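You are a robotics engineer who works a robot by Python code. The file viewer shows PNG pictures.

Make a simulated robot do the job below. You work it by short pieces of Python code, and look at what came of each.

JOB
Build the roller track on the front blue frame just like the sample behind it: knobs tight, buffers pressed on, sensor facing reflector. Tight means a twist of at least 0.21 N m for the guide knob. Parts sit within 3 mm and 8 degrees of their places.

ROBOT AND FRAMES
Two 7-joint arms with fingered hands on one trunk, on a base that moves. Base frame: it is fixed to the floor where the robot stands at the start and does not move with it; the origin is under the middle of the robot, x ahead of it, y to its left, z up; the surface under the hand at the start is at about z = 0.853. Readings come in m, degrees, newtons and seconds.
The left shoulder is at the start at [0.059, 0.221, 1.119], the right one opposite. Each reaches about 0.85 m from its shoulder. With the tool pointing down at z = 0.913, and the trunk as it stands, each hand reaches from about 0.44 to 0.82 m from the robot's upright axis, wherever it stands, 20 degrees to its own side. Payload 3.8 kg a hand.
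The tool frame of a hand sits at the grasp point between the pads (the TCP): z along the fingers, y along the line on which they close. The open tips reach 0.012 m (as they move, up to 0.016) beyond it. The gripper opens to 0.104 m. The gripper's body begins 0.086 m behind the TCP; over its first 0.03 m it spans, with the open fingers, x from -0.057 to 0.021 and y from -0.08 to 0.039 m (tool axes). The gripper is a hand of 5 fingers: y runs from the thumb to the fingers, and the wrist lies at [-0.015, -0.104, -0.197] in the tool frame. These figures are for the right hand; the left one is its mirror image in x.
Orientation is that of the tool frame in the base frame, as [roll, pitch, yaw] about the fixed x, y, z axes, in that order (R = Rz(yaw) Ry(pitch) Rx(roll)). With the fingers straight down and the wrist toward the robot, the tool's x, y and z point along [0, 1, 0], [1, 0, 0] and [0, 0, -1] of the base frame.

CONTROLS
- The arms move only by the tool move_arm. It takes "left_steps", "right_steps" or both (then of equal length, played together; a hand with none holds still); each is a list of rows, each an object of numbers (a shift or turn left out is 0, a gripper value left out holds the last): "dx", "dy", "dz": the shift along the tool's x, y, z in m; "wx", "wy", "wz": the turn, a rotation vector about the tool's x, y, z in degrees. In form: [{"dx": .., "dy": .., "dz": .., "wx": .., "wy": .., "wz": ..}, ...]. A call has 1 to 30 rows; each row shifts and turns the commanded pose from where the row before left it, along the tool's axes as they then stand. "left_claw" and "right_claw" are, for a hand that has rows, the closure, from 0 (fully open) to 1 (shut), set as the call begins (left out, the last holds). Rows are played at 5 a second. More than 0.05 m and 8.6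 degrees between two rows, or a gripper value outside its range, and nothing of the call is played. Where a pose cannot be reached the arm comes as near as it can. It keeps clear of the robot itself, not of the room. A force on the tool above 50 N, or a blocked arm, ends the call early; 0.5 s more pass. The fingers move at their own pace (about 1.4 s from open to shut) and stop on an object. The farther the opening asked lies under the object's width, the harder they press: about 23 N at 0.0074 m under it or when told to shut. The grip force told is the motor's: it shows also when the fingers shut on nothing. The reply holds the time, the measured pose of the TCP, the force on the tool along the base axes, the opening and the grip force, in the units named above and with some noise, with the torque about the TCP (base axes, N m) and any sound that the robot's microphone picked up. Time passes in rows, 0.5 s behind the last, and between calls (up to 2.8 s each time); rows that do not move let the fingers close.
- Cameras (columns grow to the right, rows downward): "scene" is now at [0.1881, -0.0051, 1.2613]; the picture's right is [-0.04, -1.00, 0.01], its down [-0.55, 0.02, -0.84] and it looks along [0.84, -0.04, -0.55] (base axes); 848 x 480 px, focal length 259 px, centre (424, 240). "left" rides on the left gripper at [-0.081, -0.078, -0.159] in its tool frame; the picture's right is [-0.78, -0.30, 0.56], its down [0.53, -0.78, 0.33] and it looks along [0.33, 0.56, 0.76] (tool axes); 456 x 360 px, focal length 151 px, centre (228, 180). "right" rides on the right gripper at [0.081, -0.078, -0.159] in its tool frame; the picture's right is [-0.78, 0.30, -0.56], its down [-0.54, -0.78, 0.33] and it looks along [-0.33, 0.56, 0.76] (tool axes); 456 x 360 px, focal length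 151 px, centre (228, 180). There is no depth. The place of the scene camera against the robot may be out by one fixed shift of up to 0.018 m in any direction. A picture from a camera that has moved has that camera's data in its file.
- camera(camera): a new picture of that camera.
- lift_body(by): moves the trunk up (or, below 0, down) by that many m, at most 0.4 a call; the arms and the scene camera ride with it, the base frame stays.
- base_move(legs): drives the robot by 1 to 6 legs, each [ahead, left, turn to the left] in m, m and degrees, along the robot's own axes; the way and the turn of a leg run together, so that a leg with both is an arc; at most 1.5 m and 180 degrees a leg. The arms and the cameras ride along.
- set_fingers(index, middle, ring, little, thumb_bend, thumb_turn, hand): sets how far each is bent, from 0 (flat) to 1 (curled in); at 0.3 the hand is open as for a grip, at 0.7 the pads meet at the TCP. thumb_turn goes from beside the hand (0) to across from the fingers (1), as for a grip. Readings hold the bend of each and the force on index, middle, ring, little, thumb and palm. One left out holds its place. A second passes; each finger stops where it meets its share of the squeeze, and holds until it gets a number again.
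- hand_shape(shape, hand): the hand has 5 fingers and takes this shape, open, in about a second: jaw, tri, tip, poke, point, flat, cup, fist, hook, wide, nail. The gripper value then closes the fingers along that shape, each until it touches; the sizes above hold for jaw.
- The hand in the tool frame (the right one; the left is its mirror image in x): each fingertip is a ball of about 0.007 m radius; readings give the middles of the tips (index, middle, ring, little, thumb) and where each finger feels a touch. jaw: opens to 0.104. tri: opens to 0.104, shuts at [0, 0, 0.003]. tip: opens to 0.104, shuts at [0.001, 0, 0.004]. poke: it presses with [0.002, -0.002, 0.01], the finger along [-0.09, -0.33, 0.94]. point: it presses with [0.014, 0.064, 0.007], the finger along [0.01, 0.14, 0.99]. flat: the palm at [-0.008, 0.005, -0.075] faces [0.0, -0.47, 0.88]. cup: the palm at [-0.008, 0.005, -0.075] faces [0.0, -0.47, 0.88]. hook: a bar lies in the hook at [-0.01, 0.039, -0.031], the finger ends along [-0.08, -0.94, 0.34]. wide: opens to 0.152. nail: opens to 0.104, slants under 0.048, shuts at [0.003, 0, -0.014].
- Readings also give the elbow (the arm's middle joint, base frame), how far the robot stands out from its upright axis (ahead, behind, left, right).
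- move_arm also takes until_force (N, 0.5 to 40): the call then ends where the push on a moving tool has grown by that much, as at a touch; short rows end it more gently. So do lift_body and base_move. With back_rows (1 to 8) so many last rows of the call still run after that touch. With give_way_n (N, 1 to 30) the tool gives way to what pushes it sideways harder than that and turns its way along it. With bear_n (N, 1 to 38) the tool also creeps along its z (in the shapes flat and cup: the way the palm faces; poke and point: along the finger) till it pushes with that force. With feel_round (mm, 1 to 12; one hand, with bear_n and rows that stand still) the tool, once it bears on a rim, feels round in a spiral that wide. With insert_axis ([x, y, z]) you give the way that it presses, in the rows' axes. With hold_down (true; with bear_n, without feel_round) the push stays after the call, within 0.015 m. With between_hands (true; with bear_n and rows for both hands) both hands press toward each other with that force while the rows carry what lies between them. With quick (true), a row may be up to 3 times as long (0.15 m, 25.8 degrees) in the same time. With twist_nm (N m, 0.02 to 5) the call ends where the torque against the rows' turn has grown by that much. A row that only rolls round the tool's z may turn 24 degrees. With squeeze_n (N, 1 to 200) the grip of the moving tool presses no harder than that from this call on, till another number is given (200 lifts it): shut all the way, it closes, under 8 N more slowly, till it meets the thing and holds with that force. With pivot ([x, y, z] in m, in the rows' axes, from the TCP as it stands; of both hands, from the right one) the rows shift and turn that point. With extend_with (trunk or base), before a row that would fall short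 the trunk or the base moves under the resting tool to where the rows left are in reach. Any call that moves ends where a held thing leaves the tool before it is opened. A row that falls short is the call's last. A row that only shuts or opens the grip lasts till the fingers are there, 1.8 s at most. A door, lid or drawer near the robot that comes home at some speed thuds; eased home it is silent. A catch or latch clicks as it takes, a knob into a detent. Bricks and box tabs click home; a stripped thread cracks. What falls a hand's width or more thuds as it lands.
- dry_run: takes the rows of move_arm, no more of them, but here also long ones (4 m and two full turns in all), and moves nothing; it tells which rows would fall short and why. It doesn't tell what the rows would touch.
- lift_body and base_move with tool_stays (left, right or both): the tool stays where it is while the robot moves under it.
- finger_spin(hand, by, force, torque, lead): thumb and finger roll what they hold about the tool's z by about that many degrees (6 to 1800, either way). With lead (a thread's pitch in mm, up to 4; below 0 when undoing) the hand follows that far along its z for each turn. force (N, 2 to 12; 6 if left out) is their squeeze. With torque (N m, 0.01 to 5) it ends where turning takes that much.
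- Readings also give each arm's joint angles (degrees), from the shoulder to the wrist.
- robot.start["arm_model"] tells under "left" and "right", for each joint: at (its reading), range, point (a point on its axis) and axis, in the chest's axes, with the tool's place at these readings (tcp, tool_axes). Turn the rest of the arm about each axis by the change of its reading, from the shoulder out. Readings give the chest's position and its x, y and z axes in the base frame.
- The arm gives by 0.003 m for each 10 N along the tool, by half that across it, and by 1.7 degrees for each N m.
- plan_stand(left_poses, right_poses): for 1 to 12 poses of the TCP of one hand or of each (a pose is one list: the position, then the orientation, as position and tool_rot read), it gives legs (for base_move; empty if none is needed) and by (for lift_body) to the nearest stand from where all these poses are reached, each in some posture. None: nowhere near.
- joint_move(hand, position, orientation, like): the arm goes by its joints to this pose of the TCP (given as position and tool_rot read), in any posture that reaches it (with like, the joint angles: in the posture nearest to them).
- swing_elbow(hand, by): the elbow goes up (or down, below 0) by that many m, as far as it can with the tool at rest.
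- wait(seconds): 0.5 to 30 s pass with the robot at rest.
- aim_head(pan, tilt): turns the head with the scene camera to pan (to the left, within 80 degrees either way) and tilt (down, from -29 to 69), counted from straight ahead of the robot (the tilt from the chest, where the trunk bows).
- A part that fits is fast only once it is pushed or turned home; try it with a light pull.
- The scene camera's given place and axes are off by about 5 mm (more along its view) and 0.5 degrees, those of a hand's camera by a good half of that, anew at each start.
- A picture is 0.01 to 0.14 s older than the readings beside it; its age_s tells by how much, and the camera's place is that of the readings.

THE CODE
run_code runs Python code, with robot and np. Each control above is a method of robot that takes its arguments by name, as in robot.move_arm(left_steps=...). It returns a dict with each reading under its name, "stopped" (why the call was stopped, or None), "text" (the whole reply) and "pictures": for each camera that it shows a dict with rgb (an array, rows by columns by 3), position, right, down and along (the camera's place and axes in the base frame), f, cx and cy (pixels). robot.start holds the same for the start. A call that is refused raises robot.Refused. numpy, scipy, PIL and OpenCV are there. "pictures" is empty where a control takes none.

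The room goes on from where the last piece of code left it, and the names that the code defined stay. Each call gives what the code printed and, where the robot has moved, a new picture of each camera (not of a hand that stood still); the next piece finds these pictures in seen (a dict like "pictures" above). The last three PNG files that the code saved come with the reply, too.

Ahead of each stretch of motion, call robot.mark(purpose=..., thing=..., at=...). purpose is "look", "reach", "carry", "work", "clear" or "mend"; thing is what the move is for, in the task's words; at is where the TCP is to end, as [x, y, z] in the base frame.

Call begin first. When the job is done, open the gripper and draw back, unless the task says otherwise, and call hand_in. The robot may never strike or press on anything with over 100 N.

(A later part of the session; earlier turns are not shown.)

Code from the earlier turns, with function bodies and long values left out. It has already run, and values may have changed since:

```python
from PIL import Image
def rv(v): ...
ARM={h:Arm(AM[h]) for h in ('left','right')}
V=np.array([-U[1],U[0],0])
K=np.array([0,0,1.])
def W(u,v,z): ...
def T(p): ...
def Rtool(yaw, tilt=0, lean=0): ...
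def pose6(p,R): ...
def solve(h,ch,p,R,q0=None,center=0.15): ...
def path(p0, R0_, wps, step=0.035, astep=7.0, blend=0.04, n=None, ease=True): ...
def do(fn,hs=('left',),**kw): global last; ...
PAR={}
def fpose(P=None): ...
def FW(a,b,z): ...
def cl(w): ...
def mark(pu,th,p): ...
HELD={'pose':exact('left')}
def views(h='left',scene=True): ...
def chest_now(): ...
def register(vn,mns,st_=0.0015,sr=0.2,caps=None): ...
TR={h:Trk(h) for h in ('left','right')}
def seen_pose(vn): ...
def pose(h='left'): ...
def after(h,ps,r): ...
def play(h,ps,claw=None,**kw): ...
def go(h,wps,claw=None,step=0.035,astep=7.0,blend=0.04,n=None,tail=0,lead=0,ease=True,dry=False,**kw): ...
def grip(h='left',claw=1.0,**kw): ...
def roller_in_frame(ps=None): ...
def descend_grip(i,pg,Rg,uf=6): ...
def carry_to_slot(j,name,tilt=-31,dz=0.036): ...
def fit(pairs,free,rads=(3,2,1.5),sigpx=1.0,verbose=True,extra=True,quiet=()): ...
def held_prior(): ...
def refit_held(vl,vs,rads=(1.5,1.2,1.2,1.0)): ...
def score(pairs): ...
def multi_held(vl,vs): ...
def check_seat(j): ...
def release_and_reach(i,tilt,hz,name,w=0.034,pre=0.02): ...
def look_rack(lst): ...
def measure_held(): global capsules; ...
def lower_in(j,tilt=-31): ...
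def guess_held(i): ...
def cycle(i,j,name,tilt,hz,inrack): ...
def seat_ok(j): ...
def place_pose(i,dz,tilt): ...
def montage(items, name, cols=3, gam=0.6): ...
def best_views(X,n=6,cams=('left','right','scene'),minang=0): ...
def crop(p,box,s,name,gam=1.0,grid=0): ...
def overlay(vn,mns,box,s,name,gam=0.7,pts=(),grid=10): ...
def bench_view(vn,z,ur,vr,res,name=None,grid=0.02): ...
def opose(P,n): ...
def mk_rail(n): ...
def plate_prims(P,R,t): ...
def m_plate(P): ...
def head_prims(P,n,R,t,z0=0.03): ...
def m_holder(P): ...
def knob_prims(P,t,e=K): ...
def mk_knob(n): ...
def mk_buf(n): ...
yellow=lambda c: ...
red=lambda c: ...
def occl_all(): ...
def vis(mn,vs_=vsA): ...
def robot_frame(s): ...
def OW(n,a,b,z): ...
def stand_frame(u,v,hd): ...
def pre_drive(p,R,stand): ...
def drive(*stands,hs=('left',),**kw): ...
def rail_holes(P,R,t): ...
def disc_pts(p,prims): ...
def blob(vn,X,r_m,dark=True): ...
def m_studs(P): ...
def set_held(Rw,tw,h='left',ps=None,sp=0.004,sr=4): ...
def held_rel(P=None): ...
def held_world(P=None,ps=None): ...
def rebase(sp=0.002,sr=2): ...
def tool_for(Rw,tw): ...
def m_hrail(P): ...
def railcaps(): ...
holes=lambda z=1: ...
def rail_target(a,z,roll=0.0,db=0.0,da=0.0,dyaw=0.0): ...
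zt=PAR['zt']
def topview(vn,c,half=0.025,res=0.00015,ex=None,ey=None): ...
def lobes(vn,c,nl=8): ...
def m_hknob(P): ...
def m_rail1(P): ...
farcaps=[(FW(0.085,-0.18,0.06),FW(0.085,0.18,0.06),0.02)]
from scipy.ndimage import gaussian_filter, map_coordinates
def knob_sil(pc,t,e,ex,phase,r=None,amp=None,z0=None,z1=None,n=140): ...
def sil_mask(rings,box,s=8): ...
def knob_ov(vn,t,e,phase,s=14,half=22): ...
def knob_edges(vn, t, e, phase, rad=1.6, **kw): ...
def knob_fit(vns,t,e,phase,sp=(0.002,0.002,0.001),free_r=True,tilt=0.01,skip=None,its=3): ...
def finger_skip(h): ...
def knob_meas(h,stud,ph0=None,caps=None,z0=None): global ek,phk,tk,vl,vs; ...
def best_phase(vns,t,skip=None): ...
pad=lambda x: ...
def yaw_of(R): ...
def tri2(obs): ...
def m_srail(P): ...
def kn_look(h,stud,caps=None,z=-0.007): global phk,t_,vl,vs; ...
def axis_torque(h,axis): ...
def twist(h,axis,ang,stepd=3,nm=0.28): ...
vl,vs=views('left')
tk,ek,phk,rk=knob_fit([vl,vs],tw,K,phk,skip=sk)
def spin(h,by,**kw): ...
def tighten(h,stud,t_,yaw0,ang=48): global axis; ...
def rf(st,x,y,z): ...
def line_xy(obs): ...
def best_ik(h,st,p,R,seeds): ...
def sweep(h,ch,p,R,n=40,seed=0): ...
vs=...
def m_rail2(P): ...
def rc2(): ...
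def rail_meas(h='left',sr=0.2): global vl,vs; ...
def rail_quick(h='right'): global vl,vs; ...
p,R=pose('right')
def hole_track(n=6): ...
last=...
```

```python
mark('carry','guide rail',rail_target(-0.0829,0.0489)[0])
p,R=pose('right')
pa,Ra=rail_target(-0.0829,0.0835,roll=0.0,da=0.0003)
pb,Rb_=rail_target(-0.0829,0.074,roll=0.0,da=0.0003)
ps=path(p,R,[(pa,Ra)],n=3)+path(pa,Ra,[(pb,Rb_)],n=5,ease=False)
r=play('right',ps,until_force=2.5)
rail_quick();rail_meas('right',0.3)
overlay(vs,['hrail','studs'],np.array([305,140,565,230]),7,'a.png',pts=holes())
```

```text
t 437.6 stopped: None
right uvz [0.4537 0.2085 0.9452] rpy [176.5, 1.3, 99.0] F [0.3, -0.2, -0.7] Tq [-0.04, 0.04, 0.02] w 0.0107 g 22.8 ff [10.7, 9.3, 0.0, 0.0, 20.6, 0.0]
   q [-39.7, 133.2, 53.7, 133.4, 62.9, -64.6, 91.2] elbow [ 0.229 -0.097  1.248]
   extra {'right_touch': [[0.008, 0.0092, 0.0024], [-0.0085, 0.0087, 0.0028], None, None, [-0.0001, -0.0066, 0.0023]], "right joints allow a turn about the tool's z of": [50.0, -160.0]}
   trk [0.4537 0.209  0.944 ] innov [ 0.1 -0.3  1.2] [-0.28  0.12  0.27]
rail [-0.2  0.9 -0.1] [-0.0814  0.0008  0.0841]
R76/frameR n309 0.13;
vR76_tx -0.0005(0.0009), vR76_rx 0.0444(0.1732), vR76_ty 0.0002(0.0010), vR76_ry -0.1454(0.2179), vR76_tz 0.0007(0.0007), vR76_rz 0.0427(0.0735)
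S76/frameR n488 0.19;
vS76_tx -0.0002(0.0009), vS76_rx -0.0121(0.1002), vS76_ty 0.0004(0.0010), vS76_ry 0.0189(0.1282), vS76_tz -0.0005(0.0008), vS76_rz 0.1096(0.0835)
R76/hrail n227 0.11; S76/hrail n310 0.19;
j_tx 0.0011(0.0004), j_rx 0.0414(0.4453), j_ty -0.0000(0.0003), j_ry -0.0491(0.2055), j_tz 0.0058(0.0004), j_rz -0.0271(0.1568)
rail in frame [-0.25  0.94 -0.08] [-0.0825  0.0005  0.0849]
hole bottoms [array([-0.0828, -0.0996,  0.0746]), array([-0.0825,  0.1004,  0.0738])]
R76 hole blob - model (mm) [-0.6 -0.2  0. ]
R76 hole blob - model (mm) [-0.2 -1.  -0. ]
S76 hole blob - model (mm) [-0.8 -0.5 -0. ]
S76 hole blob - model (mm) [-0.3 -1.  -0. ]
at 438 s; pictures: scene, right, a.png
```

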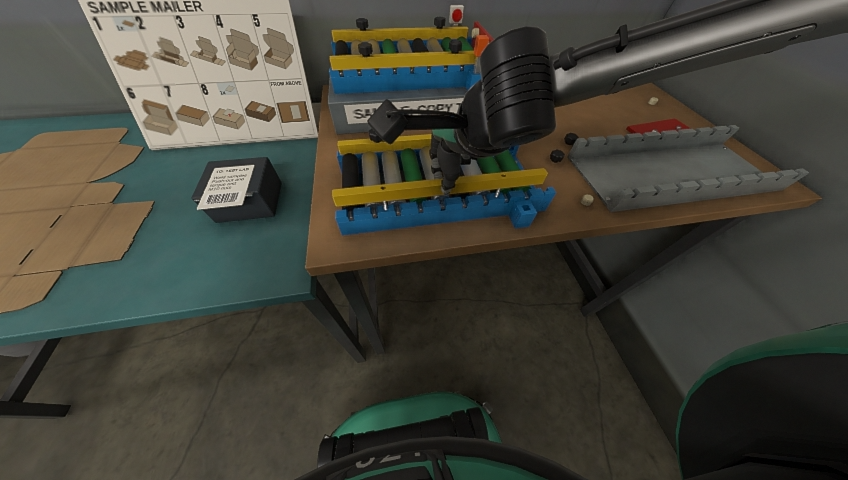

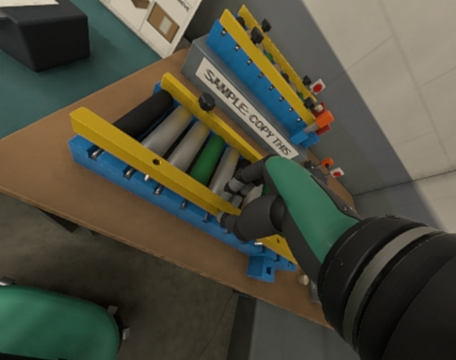

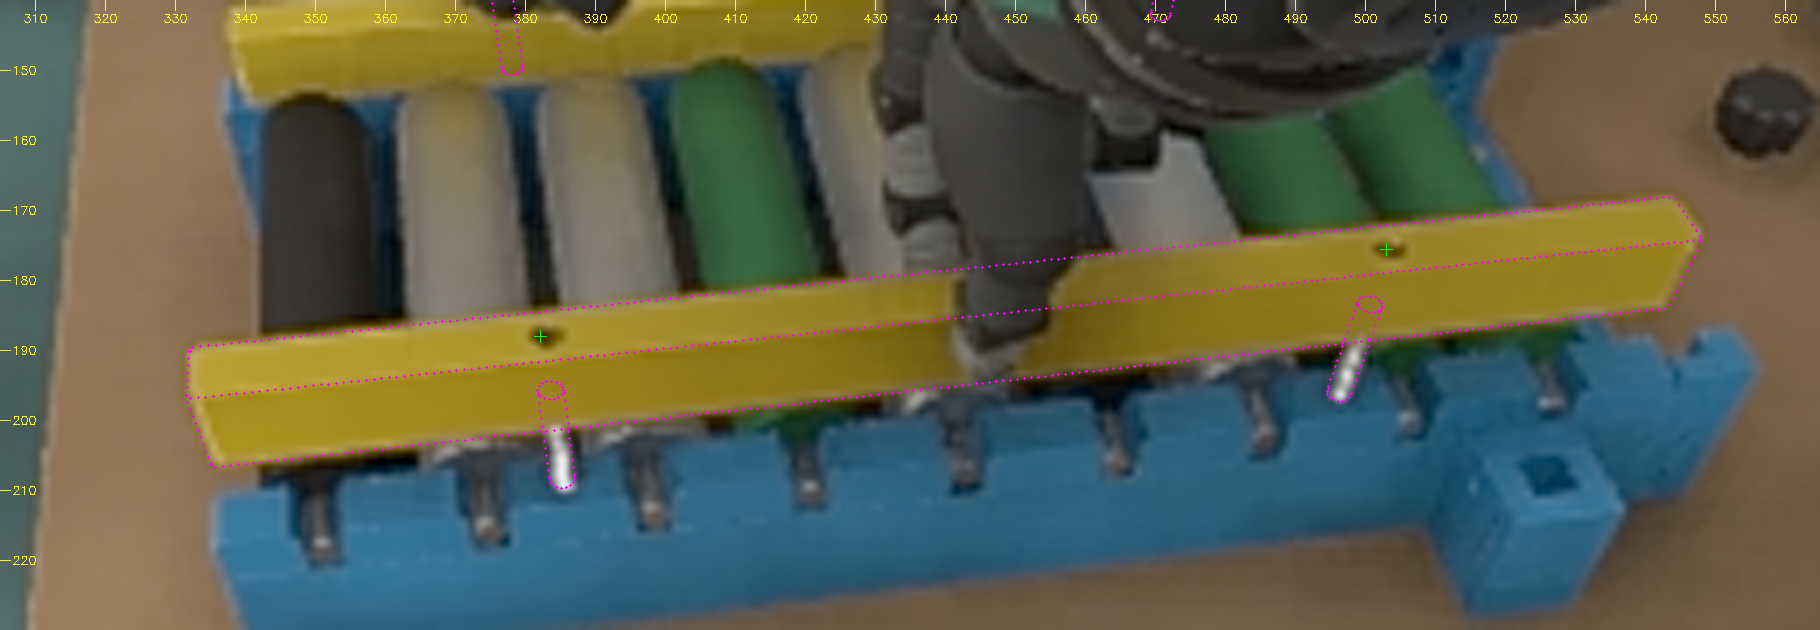

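```python
pb,Rb_=rail_target(-0.0829,0.0478,roll=0.3,da=0.0002)
r=go('right',[(pb,Rb_)],n=6,ease=False,until_force=5)
rail_meas('right',0.3)
overlay(vs,['hrail','studs'],np.array([305,140,565,240]),7,'a.png',pts=holes())
# plan the way to the next knob, in the arm's other shoulder posture
q=np.array(last['right_joint angles'])
for nm,pp,RR in [('n2',W(0.596,-0.099,zt+0.062),Rtool(15)),('n2',W(0.596,-0.099,zt+0.0155),Rtool(15)),('sR',FW(-0.0829,-0.1,0.088),Rtool(35)),('sR2',FW(-0.0829,-0.1,0.088),Rtool(-5)),('n3',W(0.657,-0.1675,zt+0.0155),Rtool(0)),('sL',FW(-0.0829,0.1,0.088),Rtool(45)),('sL2',FW(-0.0829,0.1,0.088),Rtool(5)),('b1',W(0.458,-0.098,zt+0.011),Rtool(10))]:
    a=solve('right',chest_now(),pp,RR,q,center=0.05);b=solve('right',chest_now(),pp,RR,np.array([95,55,-85,100,70,-60,40.]),center=0.05)
    print(nm,a[0].round(0),round(a[1],3),round(a[2]),'|',b[0].round(0),round(b[1],3),round(b[2]),T(b[3][3]).round(2))
```

```text
t 439.4 stopped: stopped in row 6 (right hand): the force on the tool changed by as much as was asked; the commanded pose now lies on the row's line, as far along as the tool got
right uvz [0.4525 0.2096 0.9257] rpy [176.0, 0.8, 98.9] F [-0.6, -0.3, -0.4] Tq [-0.01, -0.01, 0.0] w 0.0108 g 23.0 ff [10.8, 9.9, 0.0, 0.1, 22.8, 0.1]
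   q [-43.3, 133.3, 52.8, 133.8, 57.7, -64.2, 94.2] elbow [ 0.239 -0.095  1.238]
   extra {'right_touch': [[0.0082, 0.0078, 0.003], [-0.009, 0.008, 0.0026], None, None, [0.0, -0.0082, 0.003]], "right joints allow a turn about the tool's z of": [50.0, -160.0], 'stopped in row 6 (right hand)': "the force on the tool changed by as much as was asked; the commanded pose now lies on the row's line, as far along as the tool got"}
   trk [0.4534 0.2088 0.9258] innov [-0.4  0.3  0.3] [0.08 0.06 0.09]
R77/frameR n191 0.09;
vR77_tx -0.0000(0.0010), vR77_rx 0.1043(0.2075), vR77_ty 0.0008(0.0012), vR77_ry -0.0042(0.2484), vR77_tz -0.0001(0.0008), vR77_rz -0.0011(0.0971)
S77/frameR n289 0.12;
vS77_tx 0.0000(0.0009), vS77_rx 0.0111(0.1067), vS77_ty 0.0003(0.0011), vS77_ry 0.0289(0.1302), vS77_tz -0.0003(0.0009), vS77_rz 0.1033(0.0875)
R77/hrail n212 0.09; S77/hrail n232 0.14;
j_tx 0.0007(0.0004), j_rx -2.4157(0.4644), j_ty -0.0000(0.0004), j_ry 0.1319(0.3012), j_tz 0.0072(0.0006), j_rz -0.1030(0.1977)
rail in frame [ 0.08 -1.91  0.15] [-0.0827 -0.0001  0.0652]
hole bottoms [array([-0.0821, -0.1001,  0.0544]), array([-0.0826,  0.0999,  0.0547])]
R77 hole blob - model (mm) [1.3 0.2 0. ]
R77 hole blob - model (mm) [ 0.3 -2.7 -0. ]
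S77 hole blob - model (mm) [1.8 2.  0. ]
S77 hole blob - model (mm) [ 0.4 -3.6 -0. ]
n2 [-43. 116.  37.  81. 116. -38. -12.] 0.0 23 | [ 89.  71. -77.  81.  90. -55.  -7.] 0.0 60 [ 0.17 -0.17  1.1 ]
n2 [-48. 117.  35.  80. 119. -32. -14.] 0.0 18 | [ 84.  71. -78.  80.  90. -49.  -7.] 0.0 64 [ 0.17 -0.16  1.09]
sR [-24. 108.  33. 126.  91. -43.  15.] 0.0 18 | [ 92.  80. -78. 126.  83. -58.  14.] 0.0 18 [ 0.13 -0.18  1.11]
sR2 [-27. 117.  37. 134.  66. -61.  79.] 0.0 10 | [ 96.  73. -82. 134.  58. -79.  68.] 0.0 10 [ 0.17 -0.17  1.12]
n3 [-63. 128.  44.  54. 127. -35. -12.] 0.0 3 | [ 86.  58. -76.  54.  86. -50.  -5.] 0.0 52 [ 0.23 -0.13  1.08]
sL [-45. 142.  57. 120.  84. -38.  42.] 0.0 5 | [ 95.  45. -82. 120.  70. -64.  34.] 0.0 24 [ 0.28 -0.08  1.11]
sL2 [-61. 147.  75. 122.  64. -75.  90.] 0.0 0 | [103.  35. -90. 122.  57. -86.  84.] 0.0 22 [ 0.31 -0.04  1.14]
b1 [-22.  72.  31. 114.  73. -58.   5.] 0.0 30 | [ 82.  98. -84. 114.  82. -42.   9.] 0.0 30 [ 0.04 -0.19  1.13]
at 439 s; pictures: scene, right, a.png
```

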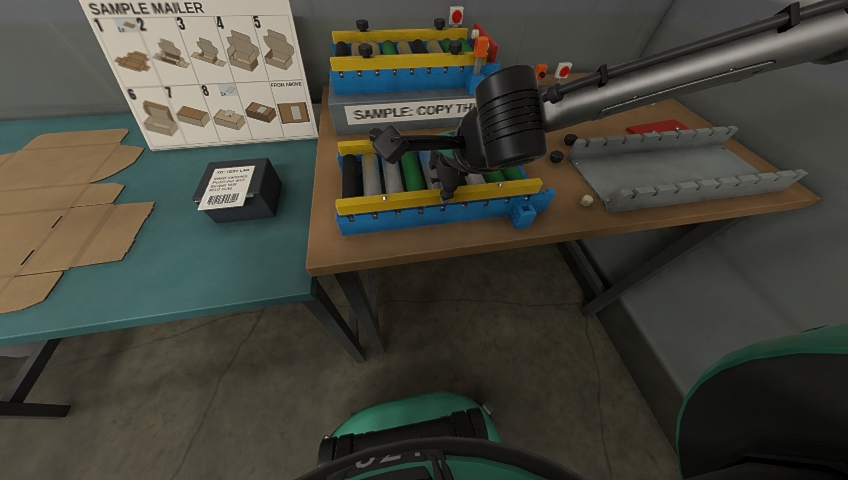

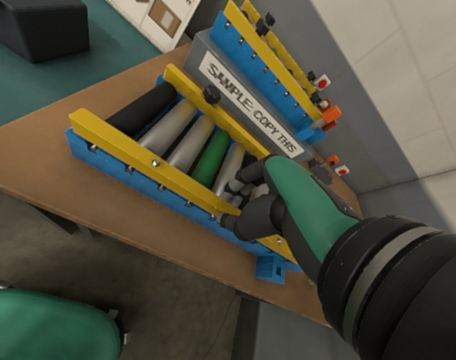

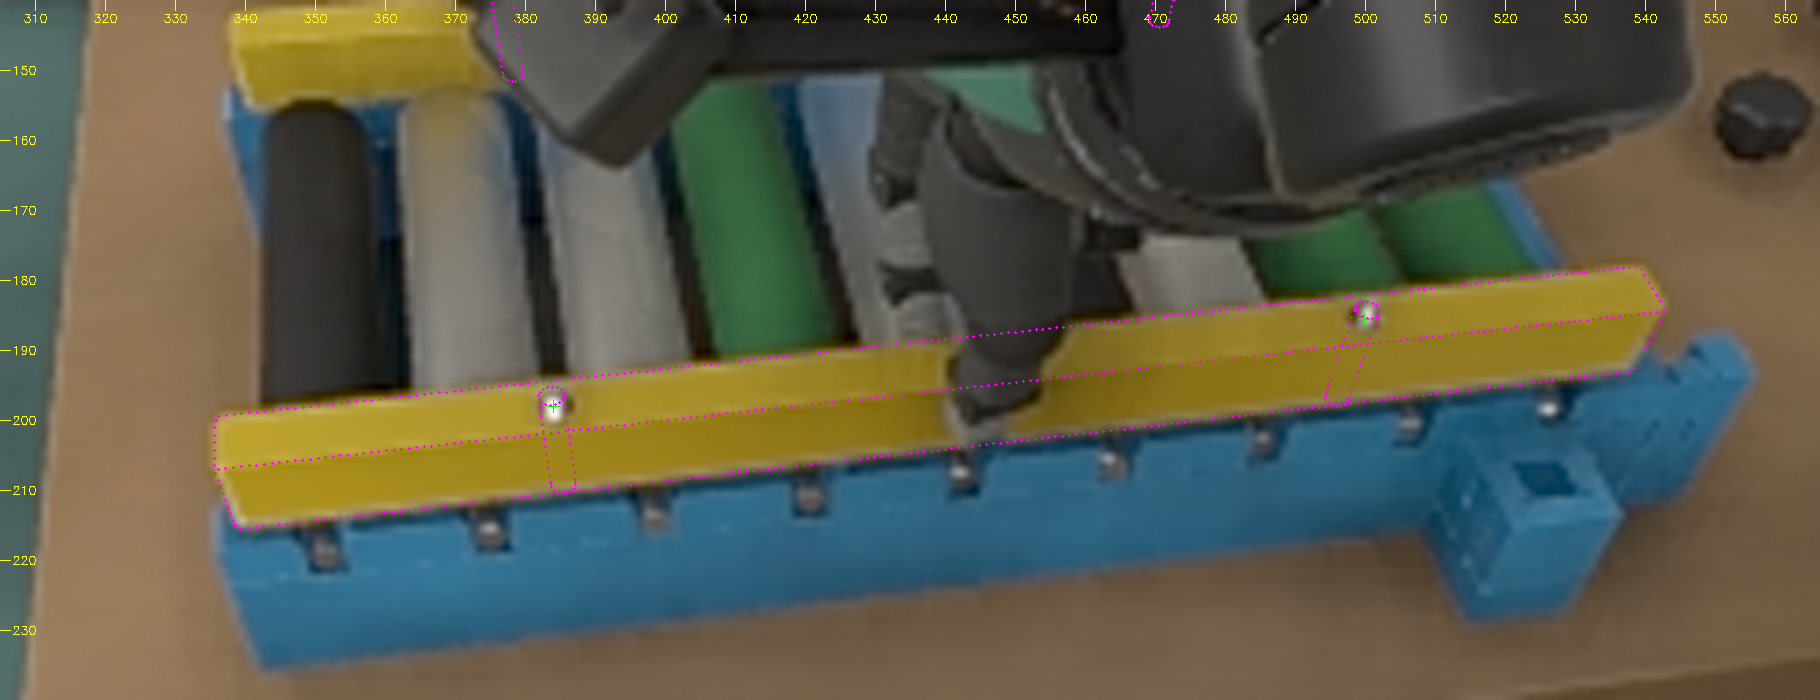

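```python
p,R=pose('right')
pa,Ra=rail_target(-0.0829,0.0542,roll=-0.3,da=0.0003)
pb,Rb_=rail_target(-0.0829,0.0478,roll=-0.3,da=0.0003)
r=play('right',path(p,R,[(pa,Ra)],n=1)+path(pa,Ra,[(pb,Rb_)],n=3,ease=False),until_force=8)
rail_meas('right',0.3)
overlay(vs,['hrail','studs'],np.array([305,140,565,240]),7,'a.png',pts=holes())
```

```text
t 440.8 stopped: stopped in row 4 (right hand): the force on the tool changed by as much as was asked; the commanded pose now lies on the row's line, as far along as the tool got
right uvz [0.4546 0.2094 0.925 ] rpy [177.0, 0.9, 98.8] F [-2.1, -0.8, 3.1] Tq [-0.01, 0.03, -0.07] w 0.0108 g 23.5 ff [11.1, 9.3, 0.1, 0.0, 23.1, 0.0]
   q [-43.1, 133.5, 52.8, 133.0, 59.3, -63.9, 93.1] elbow [ 0.238 -0.093  1.236]
   extra {'right_touch': [[0.009, 0.0079, 0.0029], [-0.0085, 0.0082, 0.0026], None, None, [-0.0001, -0.0085, 0.004]], "right joints allow a turn about the tool's z of": [50.0, -150.0], 'stopped in row 4 (right hand)': "the force on the tool changed by as much as was asked; the commanded pose now lies on the row's line, as far along as the tool got"}
   trk [0.4537 0.2091 0.9253] innov [ 0.6  0.8 -0.8] [ 0.02 -0.08  0.06]
R78/frameR n209 0.09;
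vR78_tx 0.0003(0.0010), vR78_rx -0.0276(0.2051), vR78_ty -0.0003(0.0012), vR78_ry -0.1039(0.2452), vR78_tz 0.0008(0.0008), vR78_rz -0.0567(0.0907)
S78/frameR n274 0.11;
vS78_tx -0.0001(0.0009), vS78_rx 0.0160(0.1075), vS78_ty 0.0002(0.0011), vS78_ry 0.0341(0.1302), vS78_tz -0.0001(0.0009), vS78_rz 0.1095(0.0879)
R78/hrail n221 0.09; S78/hrail n276 0.15;
j_tx 0.0003(0.0004), j_rx 0.1375(0.4417), j_ty -0.0001(0.0003), j_ry 0.0693(0.2513), j_tz 0.0064(0.0005), j_rz -0.0896(0.1794)
rail in frame [ 0.1  -0.75  0.16] [-0.0825 -0.0003  0.0655]
hole bottoms [array([-0.0821, -0.1002,  0.0546]), array([-0.0827,  0.0998,  0.055 ])]
R78 hole blob - model (mm) [ 1.7  0.9 -0. ]
R78 hole blob - model (mm) [ 0.1 -2.7 -0. ]
S78 hole blob - model (mm) [ 1.6  2.2 -0. ]
S78 hole blob - model (mm) [ 0.6 -3.2  0. ]
at 441 s; pictures: scene, a.png
```

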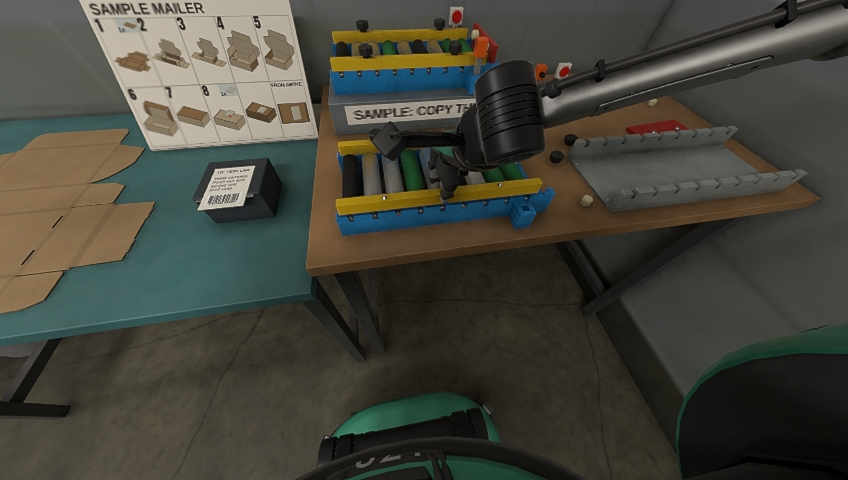

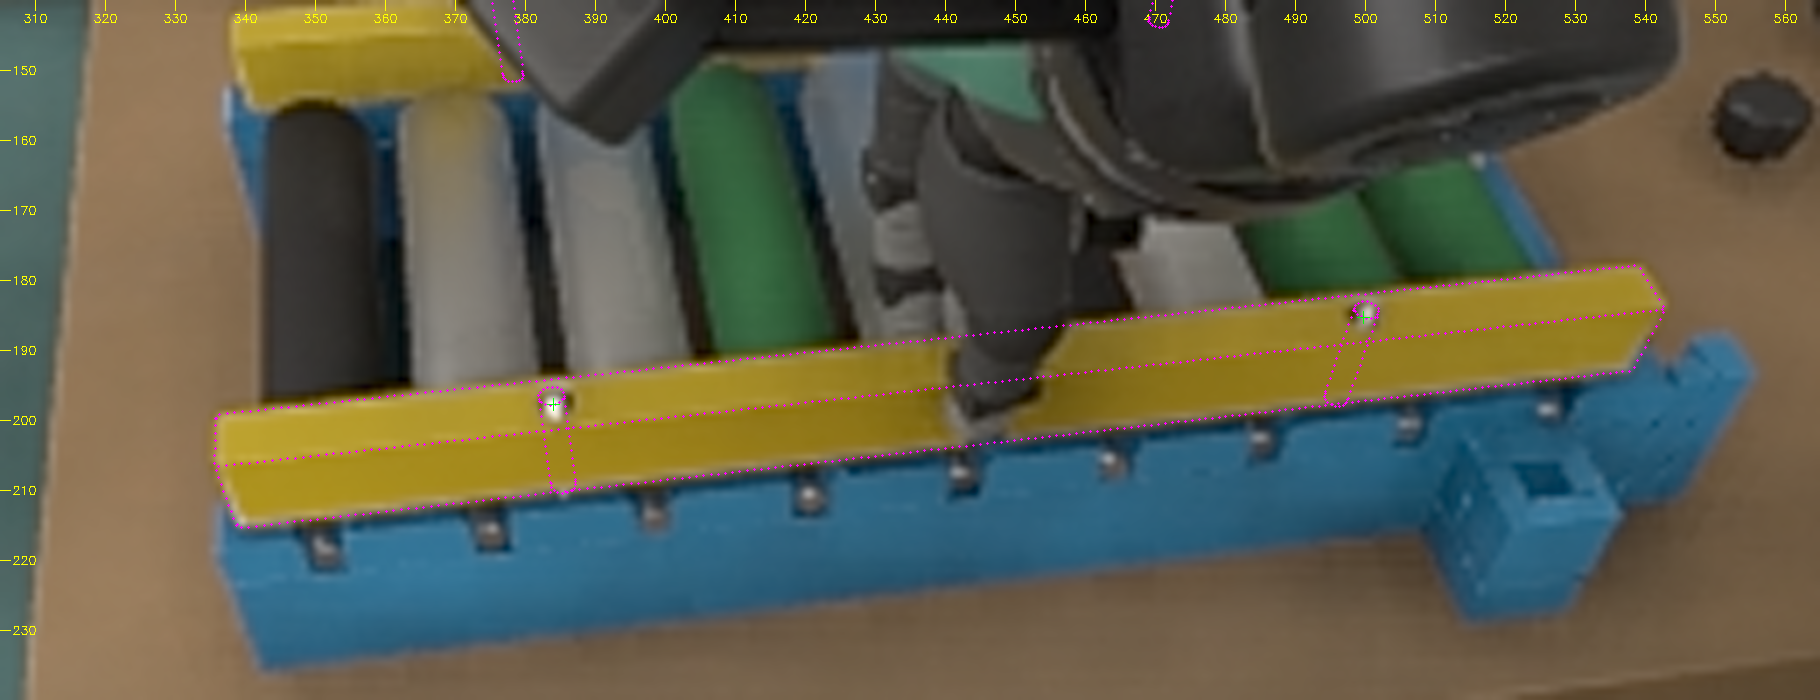

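```python
p,R=pose('right');Rf,tf=fpose()
pa=p+Rf@[-0.0025,0,0.0008];Ra=Rf@rv([0,0.8,0])@Rf.T@R
pb=pa-[0,0,0.0080]
r=play('right',path(p,R,[(pa,Ra)],n=2)+path(pa,Ra,[(pb,Ra)],n=4,ease=False),until_force=10)
rail_meas('right',0.3)
overlay(vs,['hrail','studs'],np.array([305,140,565,240]),7,'a.png',pts=holes())
```

```text
t 442.4 stopped: None
right uvz [0.4524 0.2084 0.9198] rpy [177.9, 1.0, 98.7] F [1.1, 0.6, 4.9] Tq [0.04, -0.04, -0.03] w 0.0107 g 22.6 ff [12.4, 10.3, 0.0, 0.0, 20.7, 0.1]
   q [-43.6, 134.0, 52.5, 132.8, 59.7, -63.8, 93.2] elbow [ 0.24  -0.094  1.238]
   extra {'right_touch': [[0.0091, 0.0091, 0.0049], [-0.0088, 0.0089, 0.0024], None, None, [-0.0003, -0.007, 0.0028]], "right joints allow a turn about the tool's z of": [50.0, -150.0]}
   trk [0.4513 0.209  0.9184] innov [ 0.7 -0.6  1.5] [-0.1   0.13 -0.08]
R79/frameR n216 0.09;
vR79_tx 0.0007(0.0010), vR79_rx -0.0257(0.2029), vR79_ty 0.0003(0.0012), vR79_ry -0.0923(0.2498), vR79_tz 0.0005(0.0008), vR79_rz 0.0835(0.0927)
S79/frameR n226 0.10;
vS79_tx -0.0000(0.0010), vS79_rx 0.0190(0.1096), vS79_ty 0.0003(0.0012), vS79_ry 0.0322(0.1307), vS79_tz -0.0002(0.0010), vS79_rz 0.1094(0.0896)
R79/hrail n213 0.09; S79/hrail n281 0.12;
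j_tx -0.0001(0.0004), j_rx -0.3981(0.4457), j_ty 0.0013(0.0003), j_ry 0.0312(0.2463), j_tz 0.0051(0.0005), j_rz 0.0221(0.1751)
rail in frame [ 0.13 -0.28  0.13] [-0.0838 -0.0007  0.0599]
hole bottoms [array([-0.0835, -0.1007,  0.049 ]), array([-0.0839,  0.0993,  0.0495])]
R79 hole blob - model (mm) [ 1.5 -0.8 -0. ]
R79 hole blob - model (mm) [ 1.2 -2.9 -0. ]
S79 hole blob - model (mm) [ 0.3 -1.5 -0. ]
S79 hole blob - model (mm) [ 1.  -3.1 -0. ]
at 442 s; pictures: scene, right, a.png
```

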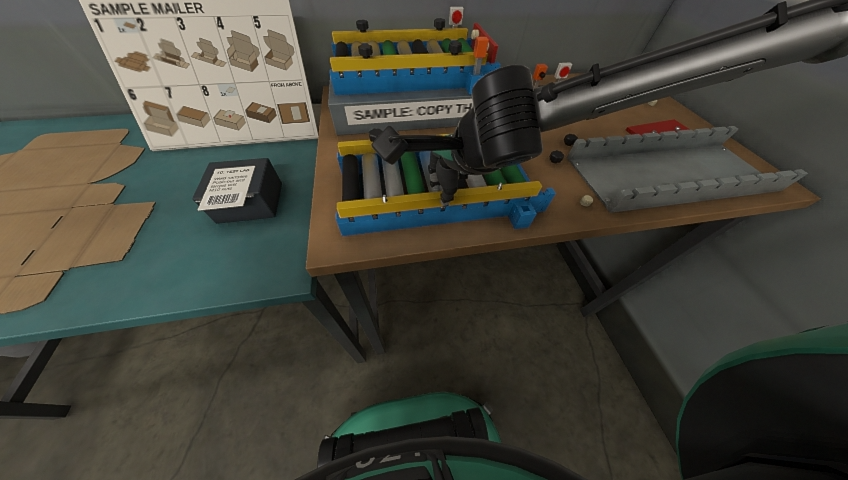

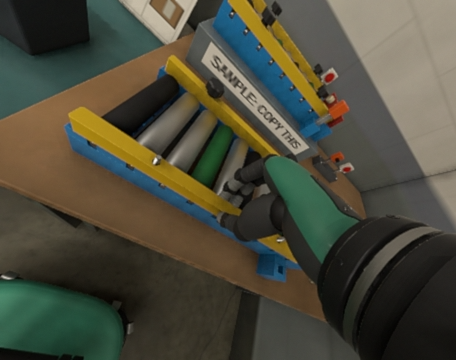

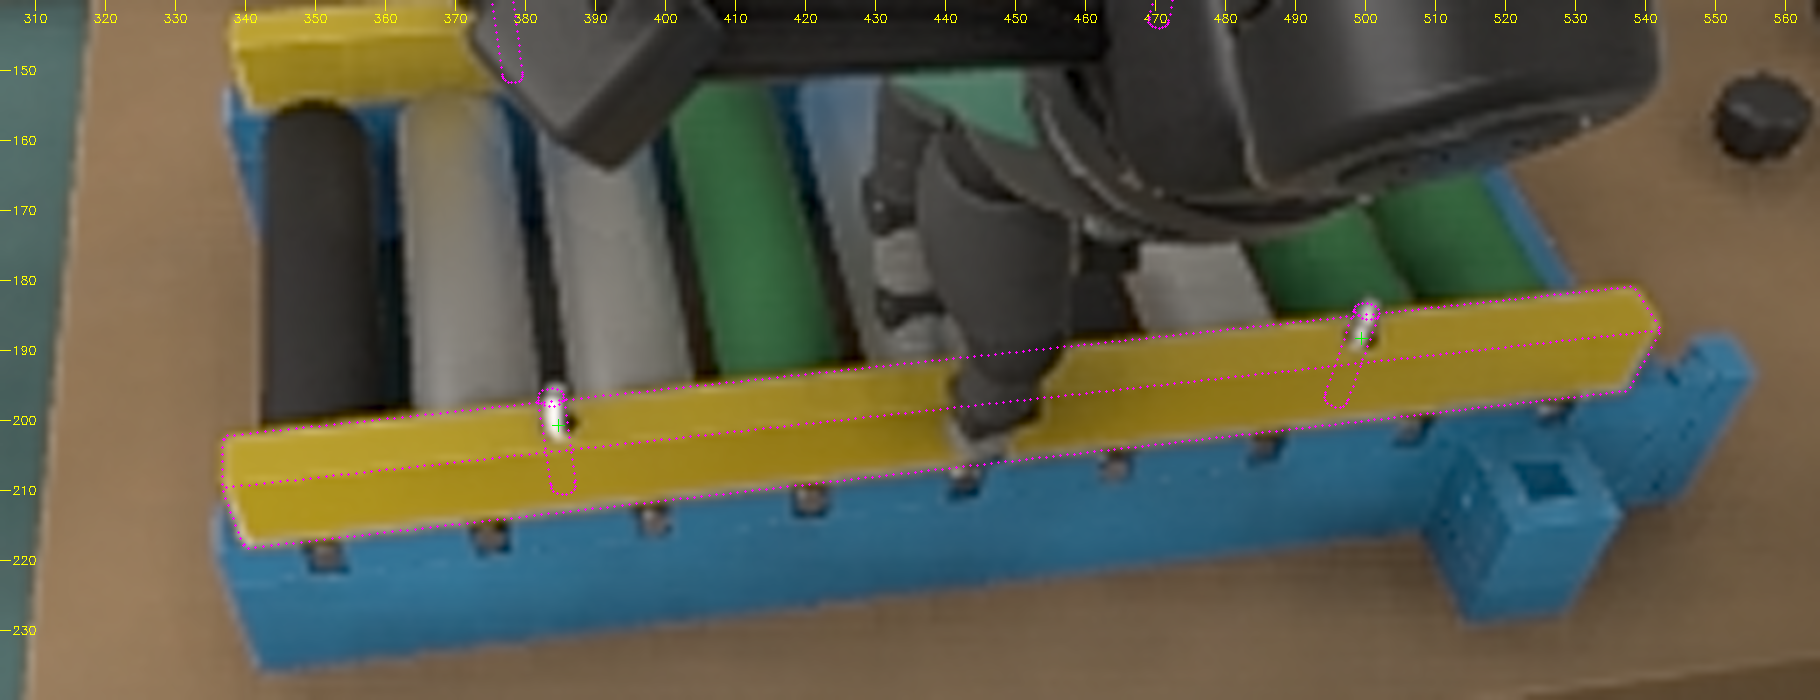

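```python
def jpath(h,qa,qb,n=12):
    c,Rc=chest_now()
    for s in np.linspace(0,1,n):
        p_,R_,pts,_=ARM[h].fk(qa+(qb-qa)*s);Rt=Rc@R_;P=c+Rc@p_
        print(round(s,2),'tcp',(T(P)-[0,0,zt]).round(3),'z axis',T(Rt[:,2]).round(2),'yaw',round(yaw_of(Rt)),'elbow',T(c+Rc@pts[3]).round(2),'wrist',T(c+Rc@pts[5]).round(2))
p,R=pose('right')
pu=p+[0,0,0.075]-V*0.05
qa,err,mar,_=solve('right',chest_now(),pu,Rtool(5),np.array(last['right_joint angles']),center=0.0)
Rk=Rtool(11.7);ck=W(PAR['n2_u'],PAR['n2_v'],zt+0.11)
qb,err,mar,_=solve('right',chest_now(),ck,Rk,np.array([85,70,-77,81,90,-55,-7.]),center=0.0)
print(qa.round(0),qb.round(0));jpath('right',qa,qb)
```

```text
[-31. 120.  53. 132.  77. -63.  69.] [ 92.  71. -74.  82.  87. -62.  -1.]
0.0 tcp [0.451 0.159 0.14 ] z axis [-0.  0. -1.] yaw 5 elbow [ 0.17 -0.14  1.23] wrist [0.35 0.13 1.19]
0.09 tcp [0.478 0.09  0.159] z axis [ 0.03 -0.03 -1.  ] yaw -1 elbow [ 0.14 -0.15  1.23] wrist [0.37 0.08 1.21]
0.18 tcp [0.493 0.025 0.173] z axis [ 0.05 -0.04 -1.  ] yaw -6 elbow [ 0.11 -0.17  1.22] wrist [0.38 0.03 1.22]
0.27 tcp [ 0.498 -0.033  0.179] z axis [ 0.05 -0.02 -1.  ] yaw -10 elbow [ 0.09 -0.18  1.21] wrist [ 0.38 -0.03  1.22]
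0.36 tcp [ 0.499 -0.079  0.176] z axis [ 0.05  0.01 -1.  ] yaw -13 elbow [ 0.08 -0.18  1.19] wrist [ 0.38 -0.07  1.22]
0.45 tcp [ 0.501 -0.111  0.164] z axis [ 0.05  0.06 -1.  ] yaw -13 elbow [ 0.07 -0.19  1.16] wrist [ 0.39 -0.11  1.21]
0.55 tcp [ 0.507 -0.129  0.148] z axis [ 0.04  0.1  -0.99] yaw -12 elbow [ 0.07 -0.19  1.14] wrist [ 0.39 -0.14  1.19]
0.64 tcp [ 0.518 -0.135  0.13 ] z axis [ 0.03  0.13 -0.99] yaw -9 elbow [ 0.08 -0.19  1.12] wrist [ 0.41 -0.16  1.18]
0.73 tcp [ 0.534 -0.131  0.115] z axis [ 0.01  0.14 -0.99] yaw -5 elbow [ 0.1  -0.19  1.11] wrist [ 0.43 -0.16  1.16]
0.82 tcp [ 0.553 -0.12   0.105] z axis [ 0.    0.12 -0.99] yaw 0 elbow [ 0.12 -0.18  1.1 ] wrist [ 0.45 -0.16  1.15]
0.91 tcp [ 0.574 -0.108  0.103] z axis [-0.01  0.08 -1.  ] yaw 6 elbow [ 0.15 -0.18  1.1 ] wrist [ 0.47 -0.15  1.15]
1.0 tcp [ 0.596 -0.099  0.11 ] z axis [-0.  0. -1.] yaw 12 elbow [ 0.17 -0.17  1.11] wrist [ 0.5  -0.13  1.16]
at 442 s; pictures: none, as the robot has not moved
```

```python
p,R=pose('right')
mark('clear','guide rail',pu)
ps=[(p,R)]*2+path(p,R,[(p+[0,0,0.04],R),(pu,Rtool(8))],step=0.035,blend=0.02)
play('right',ps,cl(0.04))
Rk=Rtool(39);ck=W(PAR['n2_u'],PAR['n2_v'],zt+0.095)
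qb,err,mar,_=solve('right',chest_now(),ck,Rk,np.array([85,70,-77,81,90,-55,-30.]),center=0.0);print(qb.round(0),err)
jpath('right',np.array(last['right_joint angles']),qb,6)
mark('reach','guide knob',W(PAR['n2_u'],PAR['n2_v'],zt+0.0155))
P6=pose6(ck,Rk)
do('joint_move',hs=('right',),hand='right',position=[float(x) for x in P6[:3]],orientation=[float(x) for x in P6[3:]],like=[float(x) for x in qb])
do('hand_shape',hs=('right',),shape='tip',hand='right')
TR['right'].reset()
vl,vs=views('right')
print(T(pose('right')[0]),last['right_fingertips'])
overlay(vl,['frameR','n2','n3','rail2','b1'],np.array([0,0,456,360]),3,'b.png')
```

```text
t 445.6 stopped: None
right uvz [0.4511 0.1595 0.9925] rpy [-179.8, -0.2, 105.5] F [0.6, -0.2, 0.2] Tq [0.01, 0.04, -0.01] w 0.0406 g 0.0 ff [0.0, 0.0, 0.1, 0.0, 0.1, 0.0]
   q [-31.8, 118.5, 53.1, 131.9, 77.6, -62.1, 64.6] elbow [ 0.171 -0.144  1.226]
   extra {"right joints allow a turn about the tool's z of": [90.0, -170.0]}
   trk [0.4512 0.159  0.9928] innov [-0.4  0.2 -1.2] [ 0.17  0.23 -0.2 ]
[ 91.  65. -72.  67. 106. -69. -41.] 1.3999178193587593e-09
0.0 tcp [0.45  0.159 0.141] z axis [-0.  0. -1.] yaw 8 elbow [ 0.17 -0.14  1.23] wrist [0.35 0.13 1.19]
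0.2 tcp [0.492 0.    0.172] z axis [-0.   -0.04 -1.  ] yaw -2 elbow [ 0.11 -0.17  1.21] wrist [ 0.39 -0.    1.22]
0.4 tcp [ 0.493 -0.109  0.16 ] z axis [-0.03  0.04 -1.  ] yaw -4 elbow [ 0.08 -0.19  1.16] wrist [ 0.39 -0.12  1.21]
0.6 tcp [ 0.504 -0.145  0.116] z axis [-0.06  0.13 -0.99] yaw 5 elbow [ 0.09 -0.19  1.11] wrist [ 0.41 -0.19  1.17]
0.8 tcp [ 0.543 -0.126  0.083] z axis [-0.07  0.13 -0.99] yaw 21 elbow [ 0.14 -0.18  1.09] wrist [ 0.46 -0.2   1.13]
1.0 tcp [ 0.596 -0.099  0.095] z axis [ 0.  0. -1.] yaw 39 elbow [ 0.2  -0.15  1.11] wrist [ 0.52 -0.18  1.15]
t 449.8 stopped: None
right uvz [ 0.5962 -0.098   0.9495] rpy [-179.9, 0.2, 136.5] F [-0.2, 0.2, 1.1] Tq [-0.02, 0.04, 0.0] w 0.0406 g 0.1 ff [0.0, 0.0, 0.1, 0.1, 0.0, 0.0]
   q [87.3, 64.9, -66.5, 67.7, 103.6, -69.8, -40.3] elbow [ 0.201 -0.155  1.101]
t 450.7 stopped: None
right uvz [ 0.5965 -0.0979  0.9492] rpy [-179.9, 0.2, 136.5] F [0.6, -0.3, -1.0] Tq [0.01, 0.0, -0.01] w 0.096 g 0.0 ff [0.0, 0.0, 0.1, 0.0, 0.0, 0.0]
   q [87.2, 65.0, -66.5, 67.8, 103.5, -69.8, -40.2] elbow [ 0.199 -0.153  1.1  ]
[ 0.5967 -0.0988  0.9482] [[0.002, 0.056, 0.003], [-0.0088, -0.0032, -0.0438], [-0.0251, -0.0077, -0.0561], [-0.0356, -0.0087, -0.0613], [-0.0002, -0.0581, 0.0017]]
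at 451 s; pictures: scene, right, b.png
```

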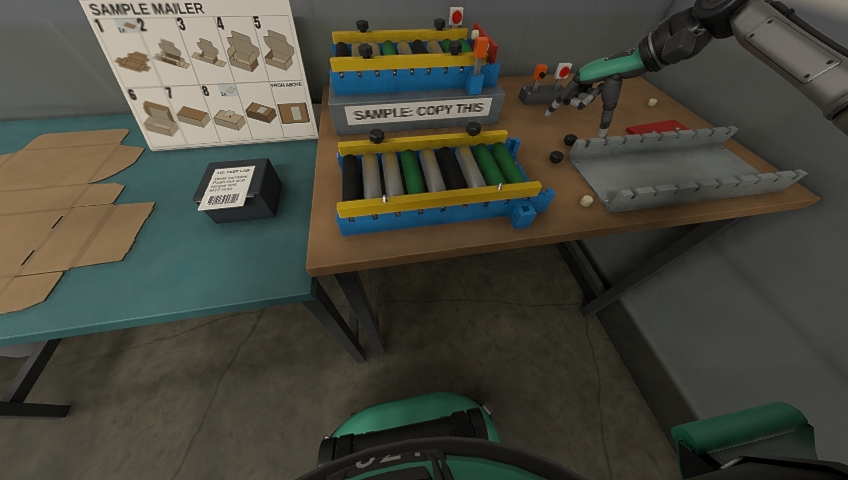

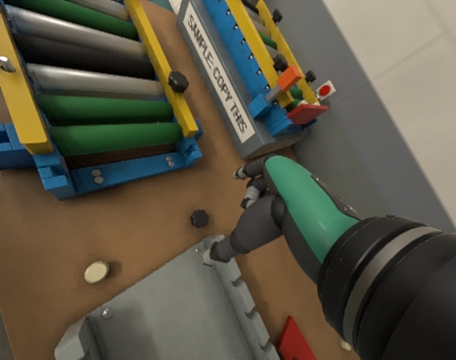

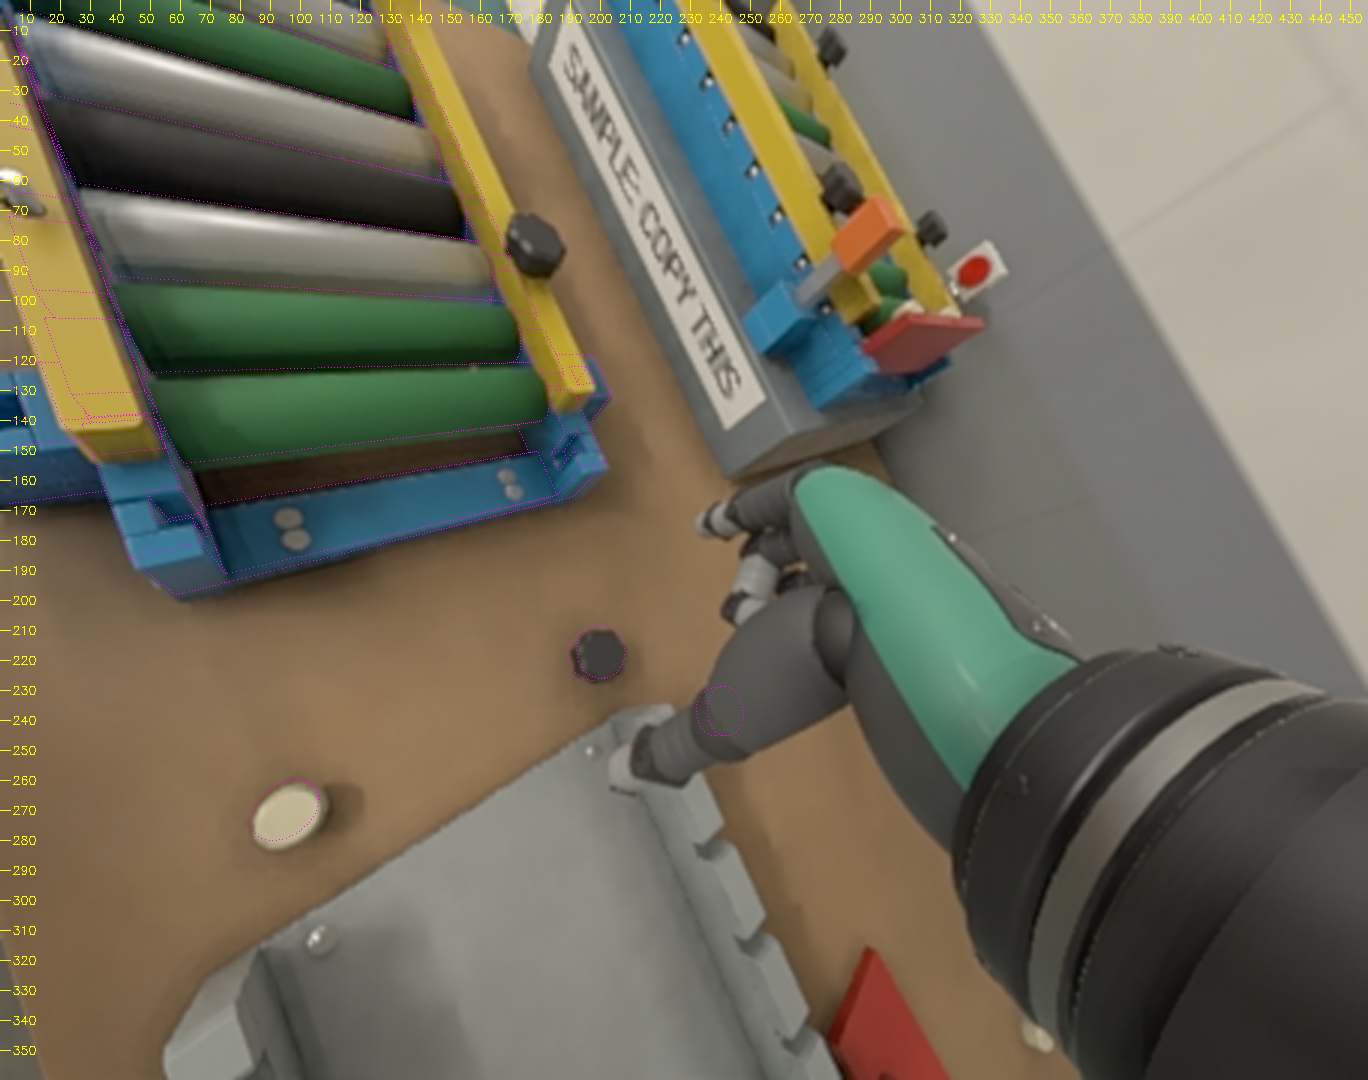

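```python
nearcaps=farcaps+[(FW(-0.085,-0.18,0.06),FW(-0.085,0.18,0.06),0.02)]
register(vl,['frameR'],caps=nearcaps,st_=0.002,sr=0.3);print(T(seen_pose(vl)[0]-pose('right')[0])*1000)
t_,e_,phk,r_=knob_fit([vl,vs],W(PAR['n2_u'],PAR['n2_v'],zt+0.0007),K,-12,free_r=True,sp=(0.001,0.001,0.0003))
def knob_pick(h,c,yaw,stud,yaw_s,via,n=7):
    global vl,vs,tk,ek,phk
    Rk=Rtool(yaw);pg=np.r_[c[:2],zt+0.0152]-Rk@[0.0005*(1 if h=='right' else -1),0,0]
    r=go(h,[(pg,Rk)],claw=cl(0.046),n=n,tail=1)
    if r['stopped'] or np.linalg.norm(r[h+'_force'])>3: print('check');return
    mark('work','guide knob',pg)
    grip(h,1.0,squeeze_n=12);print(last[h+'_touch'])
    if not 0.02<last[h+'_grip_width']<0.03: print('bad grip');return
    p,R=pose(h);set_held(np.eye(3),p+R@[0.0,0.0,p[2]-zt-0.0015],h,sp=0.001,sr=2)
    Rs=Rtool(yaw_s);ph=stud+[0,0,0.009]-Rs@held_rel()[1]
    wps=[(p+[0,0,0.07],R)]+via+[(ph+[0,0,0.018],Rs),(ph,Rs)]
    t=go(h,wps,step=0.045,blend=0.03,tail=1,dry=True)
    if 'every row' not in t: return
    mark('carry','guide knob',ph-[0,0,0.011])
    go(h,wps,step=0.045,blend=0.03,tail=1)
    knob_held(h,stud)
def knob_held(h,stud,ph0=None):
    global vl,vs,tk,ek,phk
    vl,vs=views(h);HELD['pose']=pose(h);Rw,tw=held_world();Rf,tf=fpose()
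    register(vl,['frameR'],caps=nearcaps,st_=0.002,sr=0.3);register(vs,['frameR'],caps=nearcaps)
    sk=finger_skip(h)
    if ph0 is None: ph0=best_phase([vl,vs],tw,sk)
    tk,ek,phk,rk=knob_fit([vl,vs],tw,K,ph0,skip=sk);print('knob-stud',(Rf.T@(tk-stud)*1000).round(1),'tracker',(Rf.T@(tw-stud)*1000).round(1))
    Image.fromarray(np.hstack([knob_ov(vn,tk,ek,phk) for vn in (vl,vs)])).save('a.png')
stud=FW(-0.0829,-0.1,0.079)
knob_pick('right',0.5*(t_+W(PAR['n2_u'],PAR['n2_v'],zt)),39,stud,35,[(W(0.50,0.04,zt+0.125),Rtool(36))])
```

```text
R80/frameR n345 0.20;
vR80_tx 0.0001(0.0010), vR80_rx 0.0284(0.2121), vR80_ty 0.0022(0.0009), vR80_ry 0.1035(0.2022), vR80_tz 0.0002(0.0008), vR80_rz 0.0522(0.1365)
[ 0.3461  1.342  -1.1697]
knob fit d(mm) [-0.51  0.11  0.03] sd [0.24 0.2  0.26] phase -11.4 r 0.0144 tilt [-0. -0.] {'R80': 70, 'S80': 52}
t 452.7 stopped: None
right uvz [ 0.5973 -0.0974  0.8682] rpy [180.0, 0.0, 137.1] F [0.6, -0.5, -0.1] Tq [-0.03, 0.01, -0.03] w 0.0442 g 0.0 ff [0.0, 0.1, 0.1, 0.0, 0.0, 0.1]
   q [77.8, 64.1, -66.4, 66.5, 105.3, -61.6, -45.5] elbow [ 0.198 -0.151  1.074]
   extra {"right joints allow a turn about the tool's z of": [170.0, -40.0]}
   trk [ 0.597  -0.0986  0.8682] innov [ 1.3  1.1 -0.7] [-0.  -0.   0.4]
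t 454.2 stopped: None
right uvz [ 0.5972 -0.0977  0.8685] rpy [180.0, 0.1, 137.1] F [0.3, -0.6, 0.1] Tq [0.03, 0.0, -0.01] w 0.0235 g 12.0 ff [10.7, 0.0, 0.0, 0.0, 10.6, 0.1]
   q [77.8, 64.1, -66.4, 66.6, 105.3, -61.6, -45.4] elbow [ 0.198 -0.151  1.074]
   extra {'left_mean force': [0.11, 0.03, 0.06], 'right_mean force': [-0.05, 0.18, 0.1], 'right_touch': [[0.0, 0.0147, 0.0039], None, None, None, [0.0, -0.015, 0.0025]], "right joints allow a turn about the tool's z of": [170.0, -40.0]}
   trk [ 0.5972 -0.0985  0.8682] innov [ 0.5  0.3 -0.1] [-0.08 -0.04  0.22]
   tips [[-0.0002, 0.0187, 0.0042], [-0.0088, -0.0039, -0.0525], [-0.0248, -0.007, -0.0604], [-0.0354, -0.0081, -0.0653], [0.0, -0.0199, 0.003]]
[[0.0, 0.0147, 0.0039], None, None, None, [0.0, -0.015, 0.0025]]
11 every row is in reach
right fingertips at the last pose, as now bent (base frame): [[0.449, 0.182, 0.952], [0.438, 0.16, 1.008], [0.447, 0.146, 1.016], [0.454, 0.137, 1.022], [0.42, 0.155, 0.953]]
t 456.9 stopped: None
right uvz [0.4533 0.1092 0.9555] rpy [-179.9, -0.3, 132.8] F [-0.7, -0.6, 0.1] Tq [0.02, 0.01, -0.05] w 0.0237 g 12.1 ff [11.1, 0.0, 0.1, 0.0, 11.1, 0.0]
   q [83.0, 79.2, -65.9, 126.6, 84.2, -61.7, 13.4] elbow [ 0.133 -0.181  1.11 ]
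   extra {'right_touch': [[0.0007, 0.015, 0.0044], None, None, None, [-0.0004, -0.0137, 0.0027]], "right joints allow a turn about the tool's z of": [150.0, -180.0]}
   trk [0.4538 0.1091 0.955 ] innov [-1.8 -0.9  0.2] [0.19 0.25 0.1 ]
R81/frameR n256 0.13;
vR81_tx 0.0014(0.0010), vR81_rx 0.0796(0.1881), vR81_ty 0.0008(0.0010), vR81_ry -0.0962(0.2220), vR81_tz 0.0003(0.0010), vR81_rz 0.1097(0.0807)
S81/frameR n260 0.11;
vS81_tx -0.0001(0.0009), vS81_rx 0.0128(0.1059), vS81_ty 0.0003(0.0011), vS81_ry 0.0242(0.1261), vS81_tz -0.0002(0.0009), vS81_rz 0.0928(0.0875)
knob fit d(mm) [ 0.47 -0.56 -1.3 ] sd [0.45 0.23 0.58] phase 38.2 r 0.0144 tilt [-0. -0.] {'R81': 71, 'S81': 50}
knob-stud [-0.3 -1.   8. ] tracker [-0.8 -0.4  9.3]
at 457 s; pictures: scene, right, a.png
```

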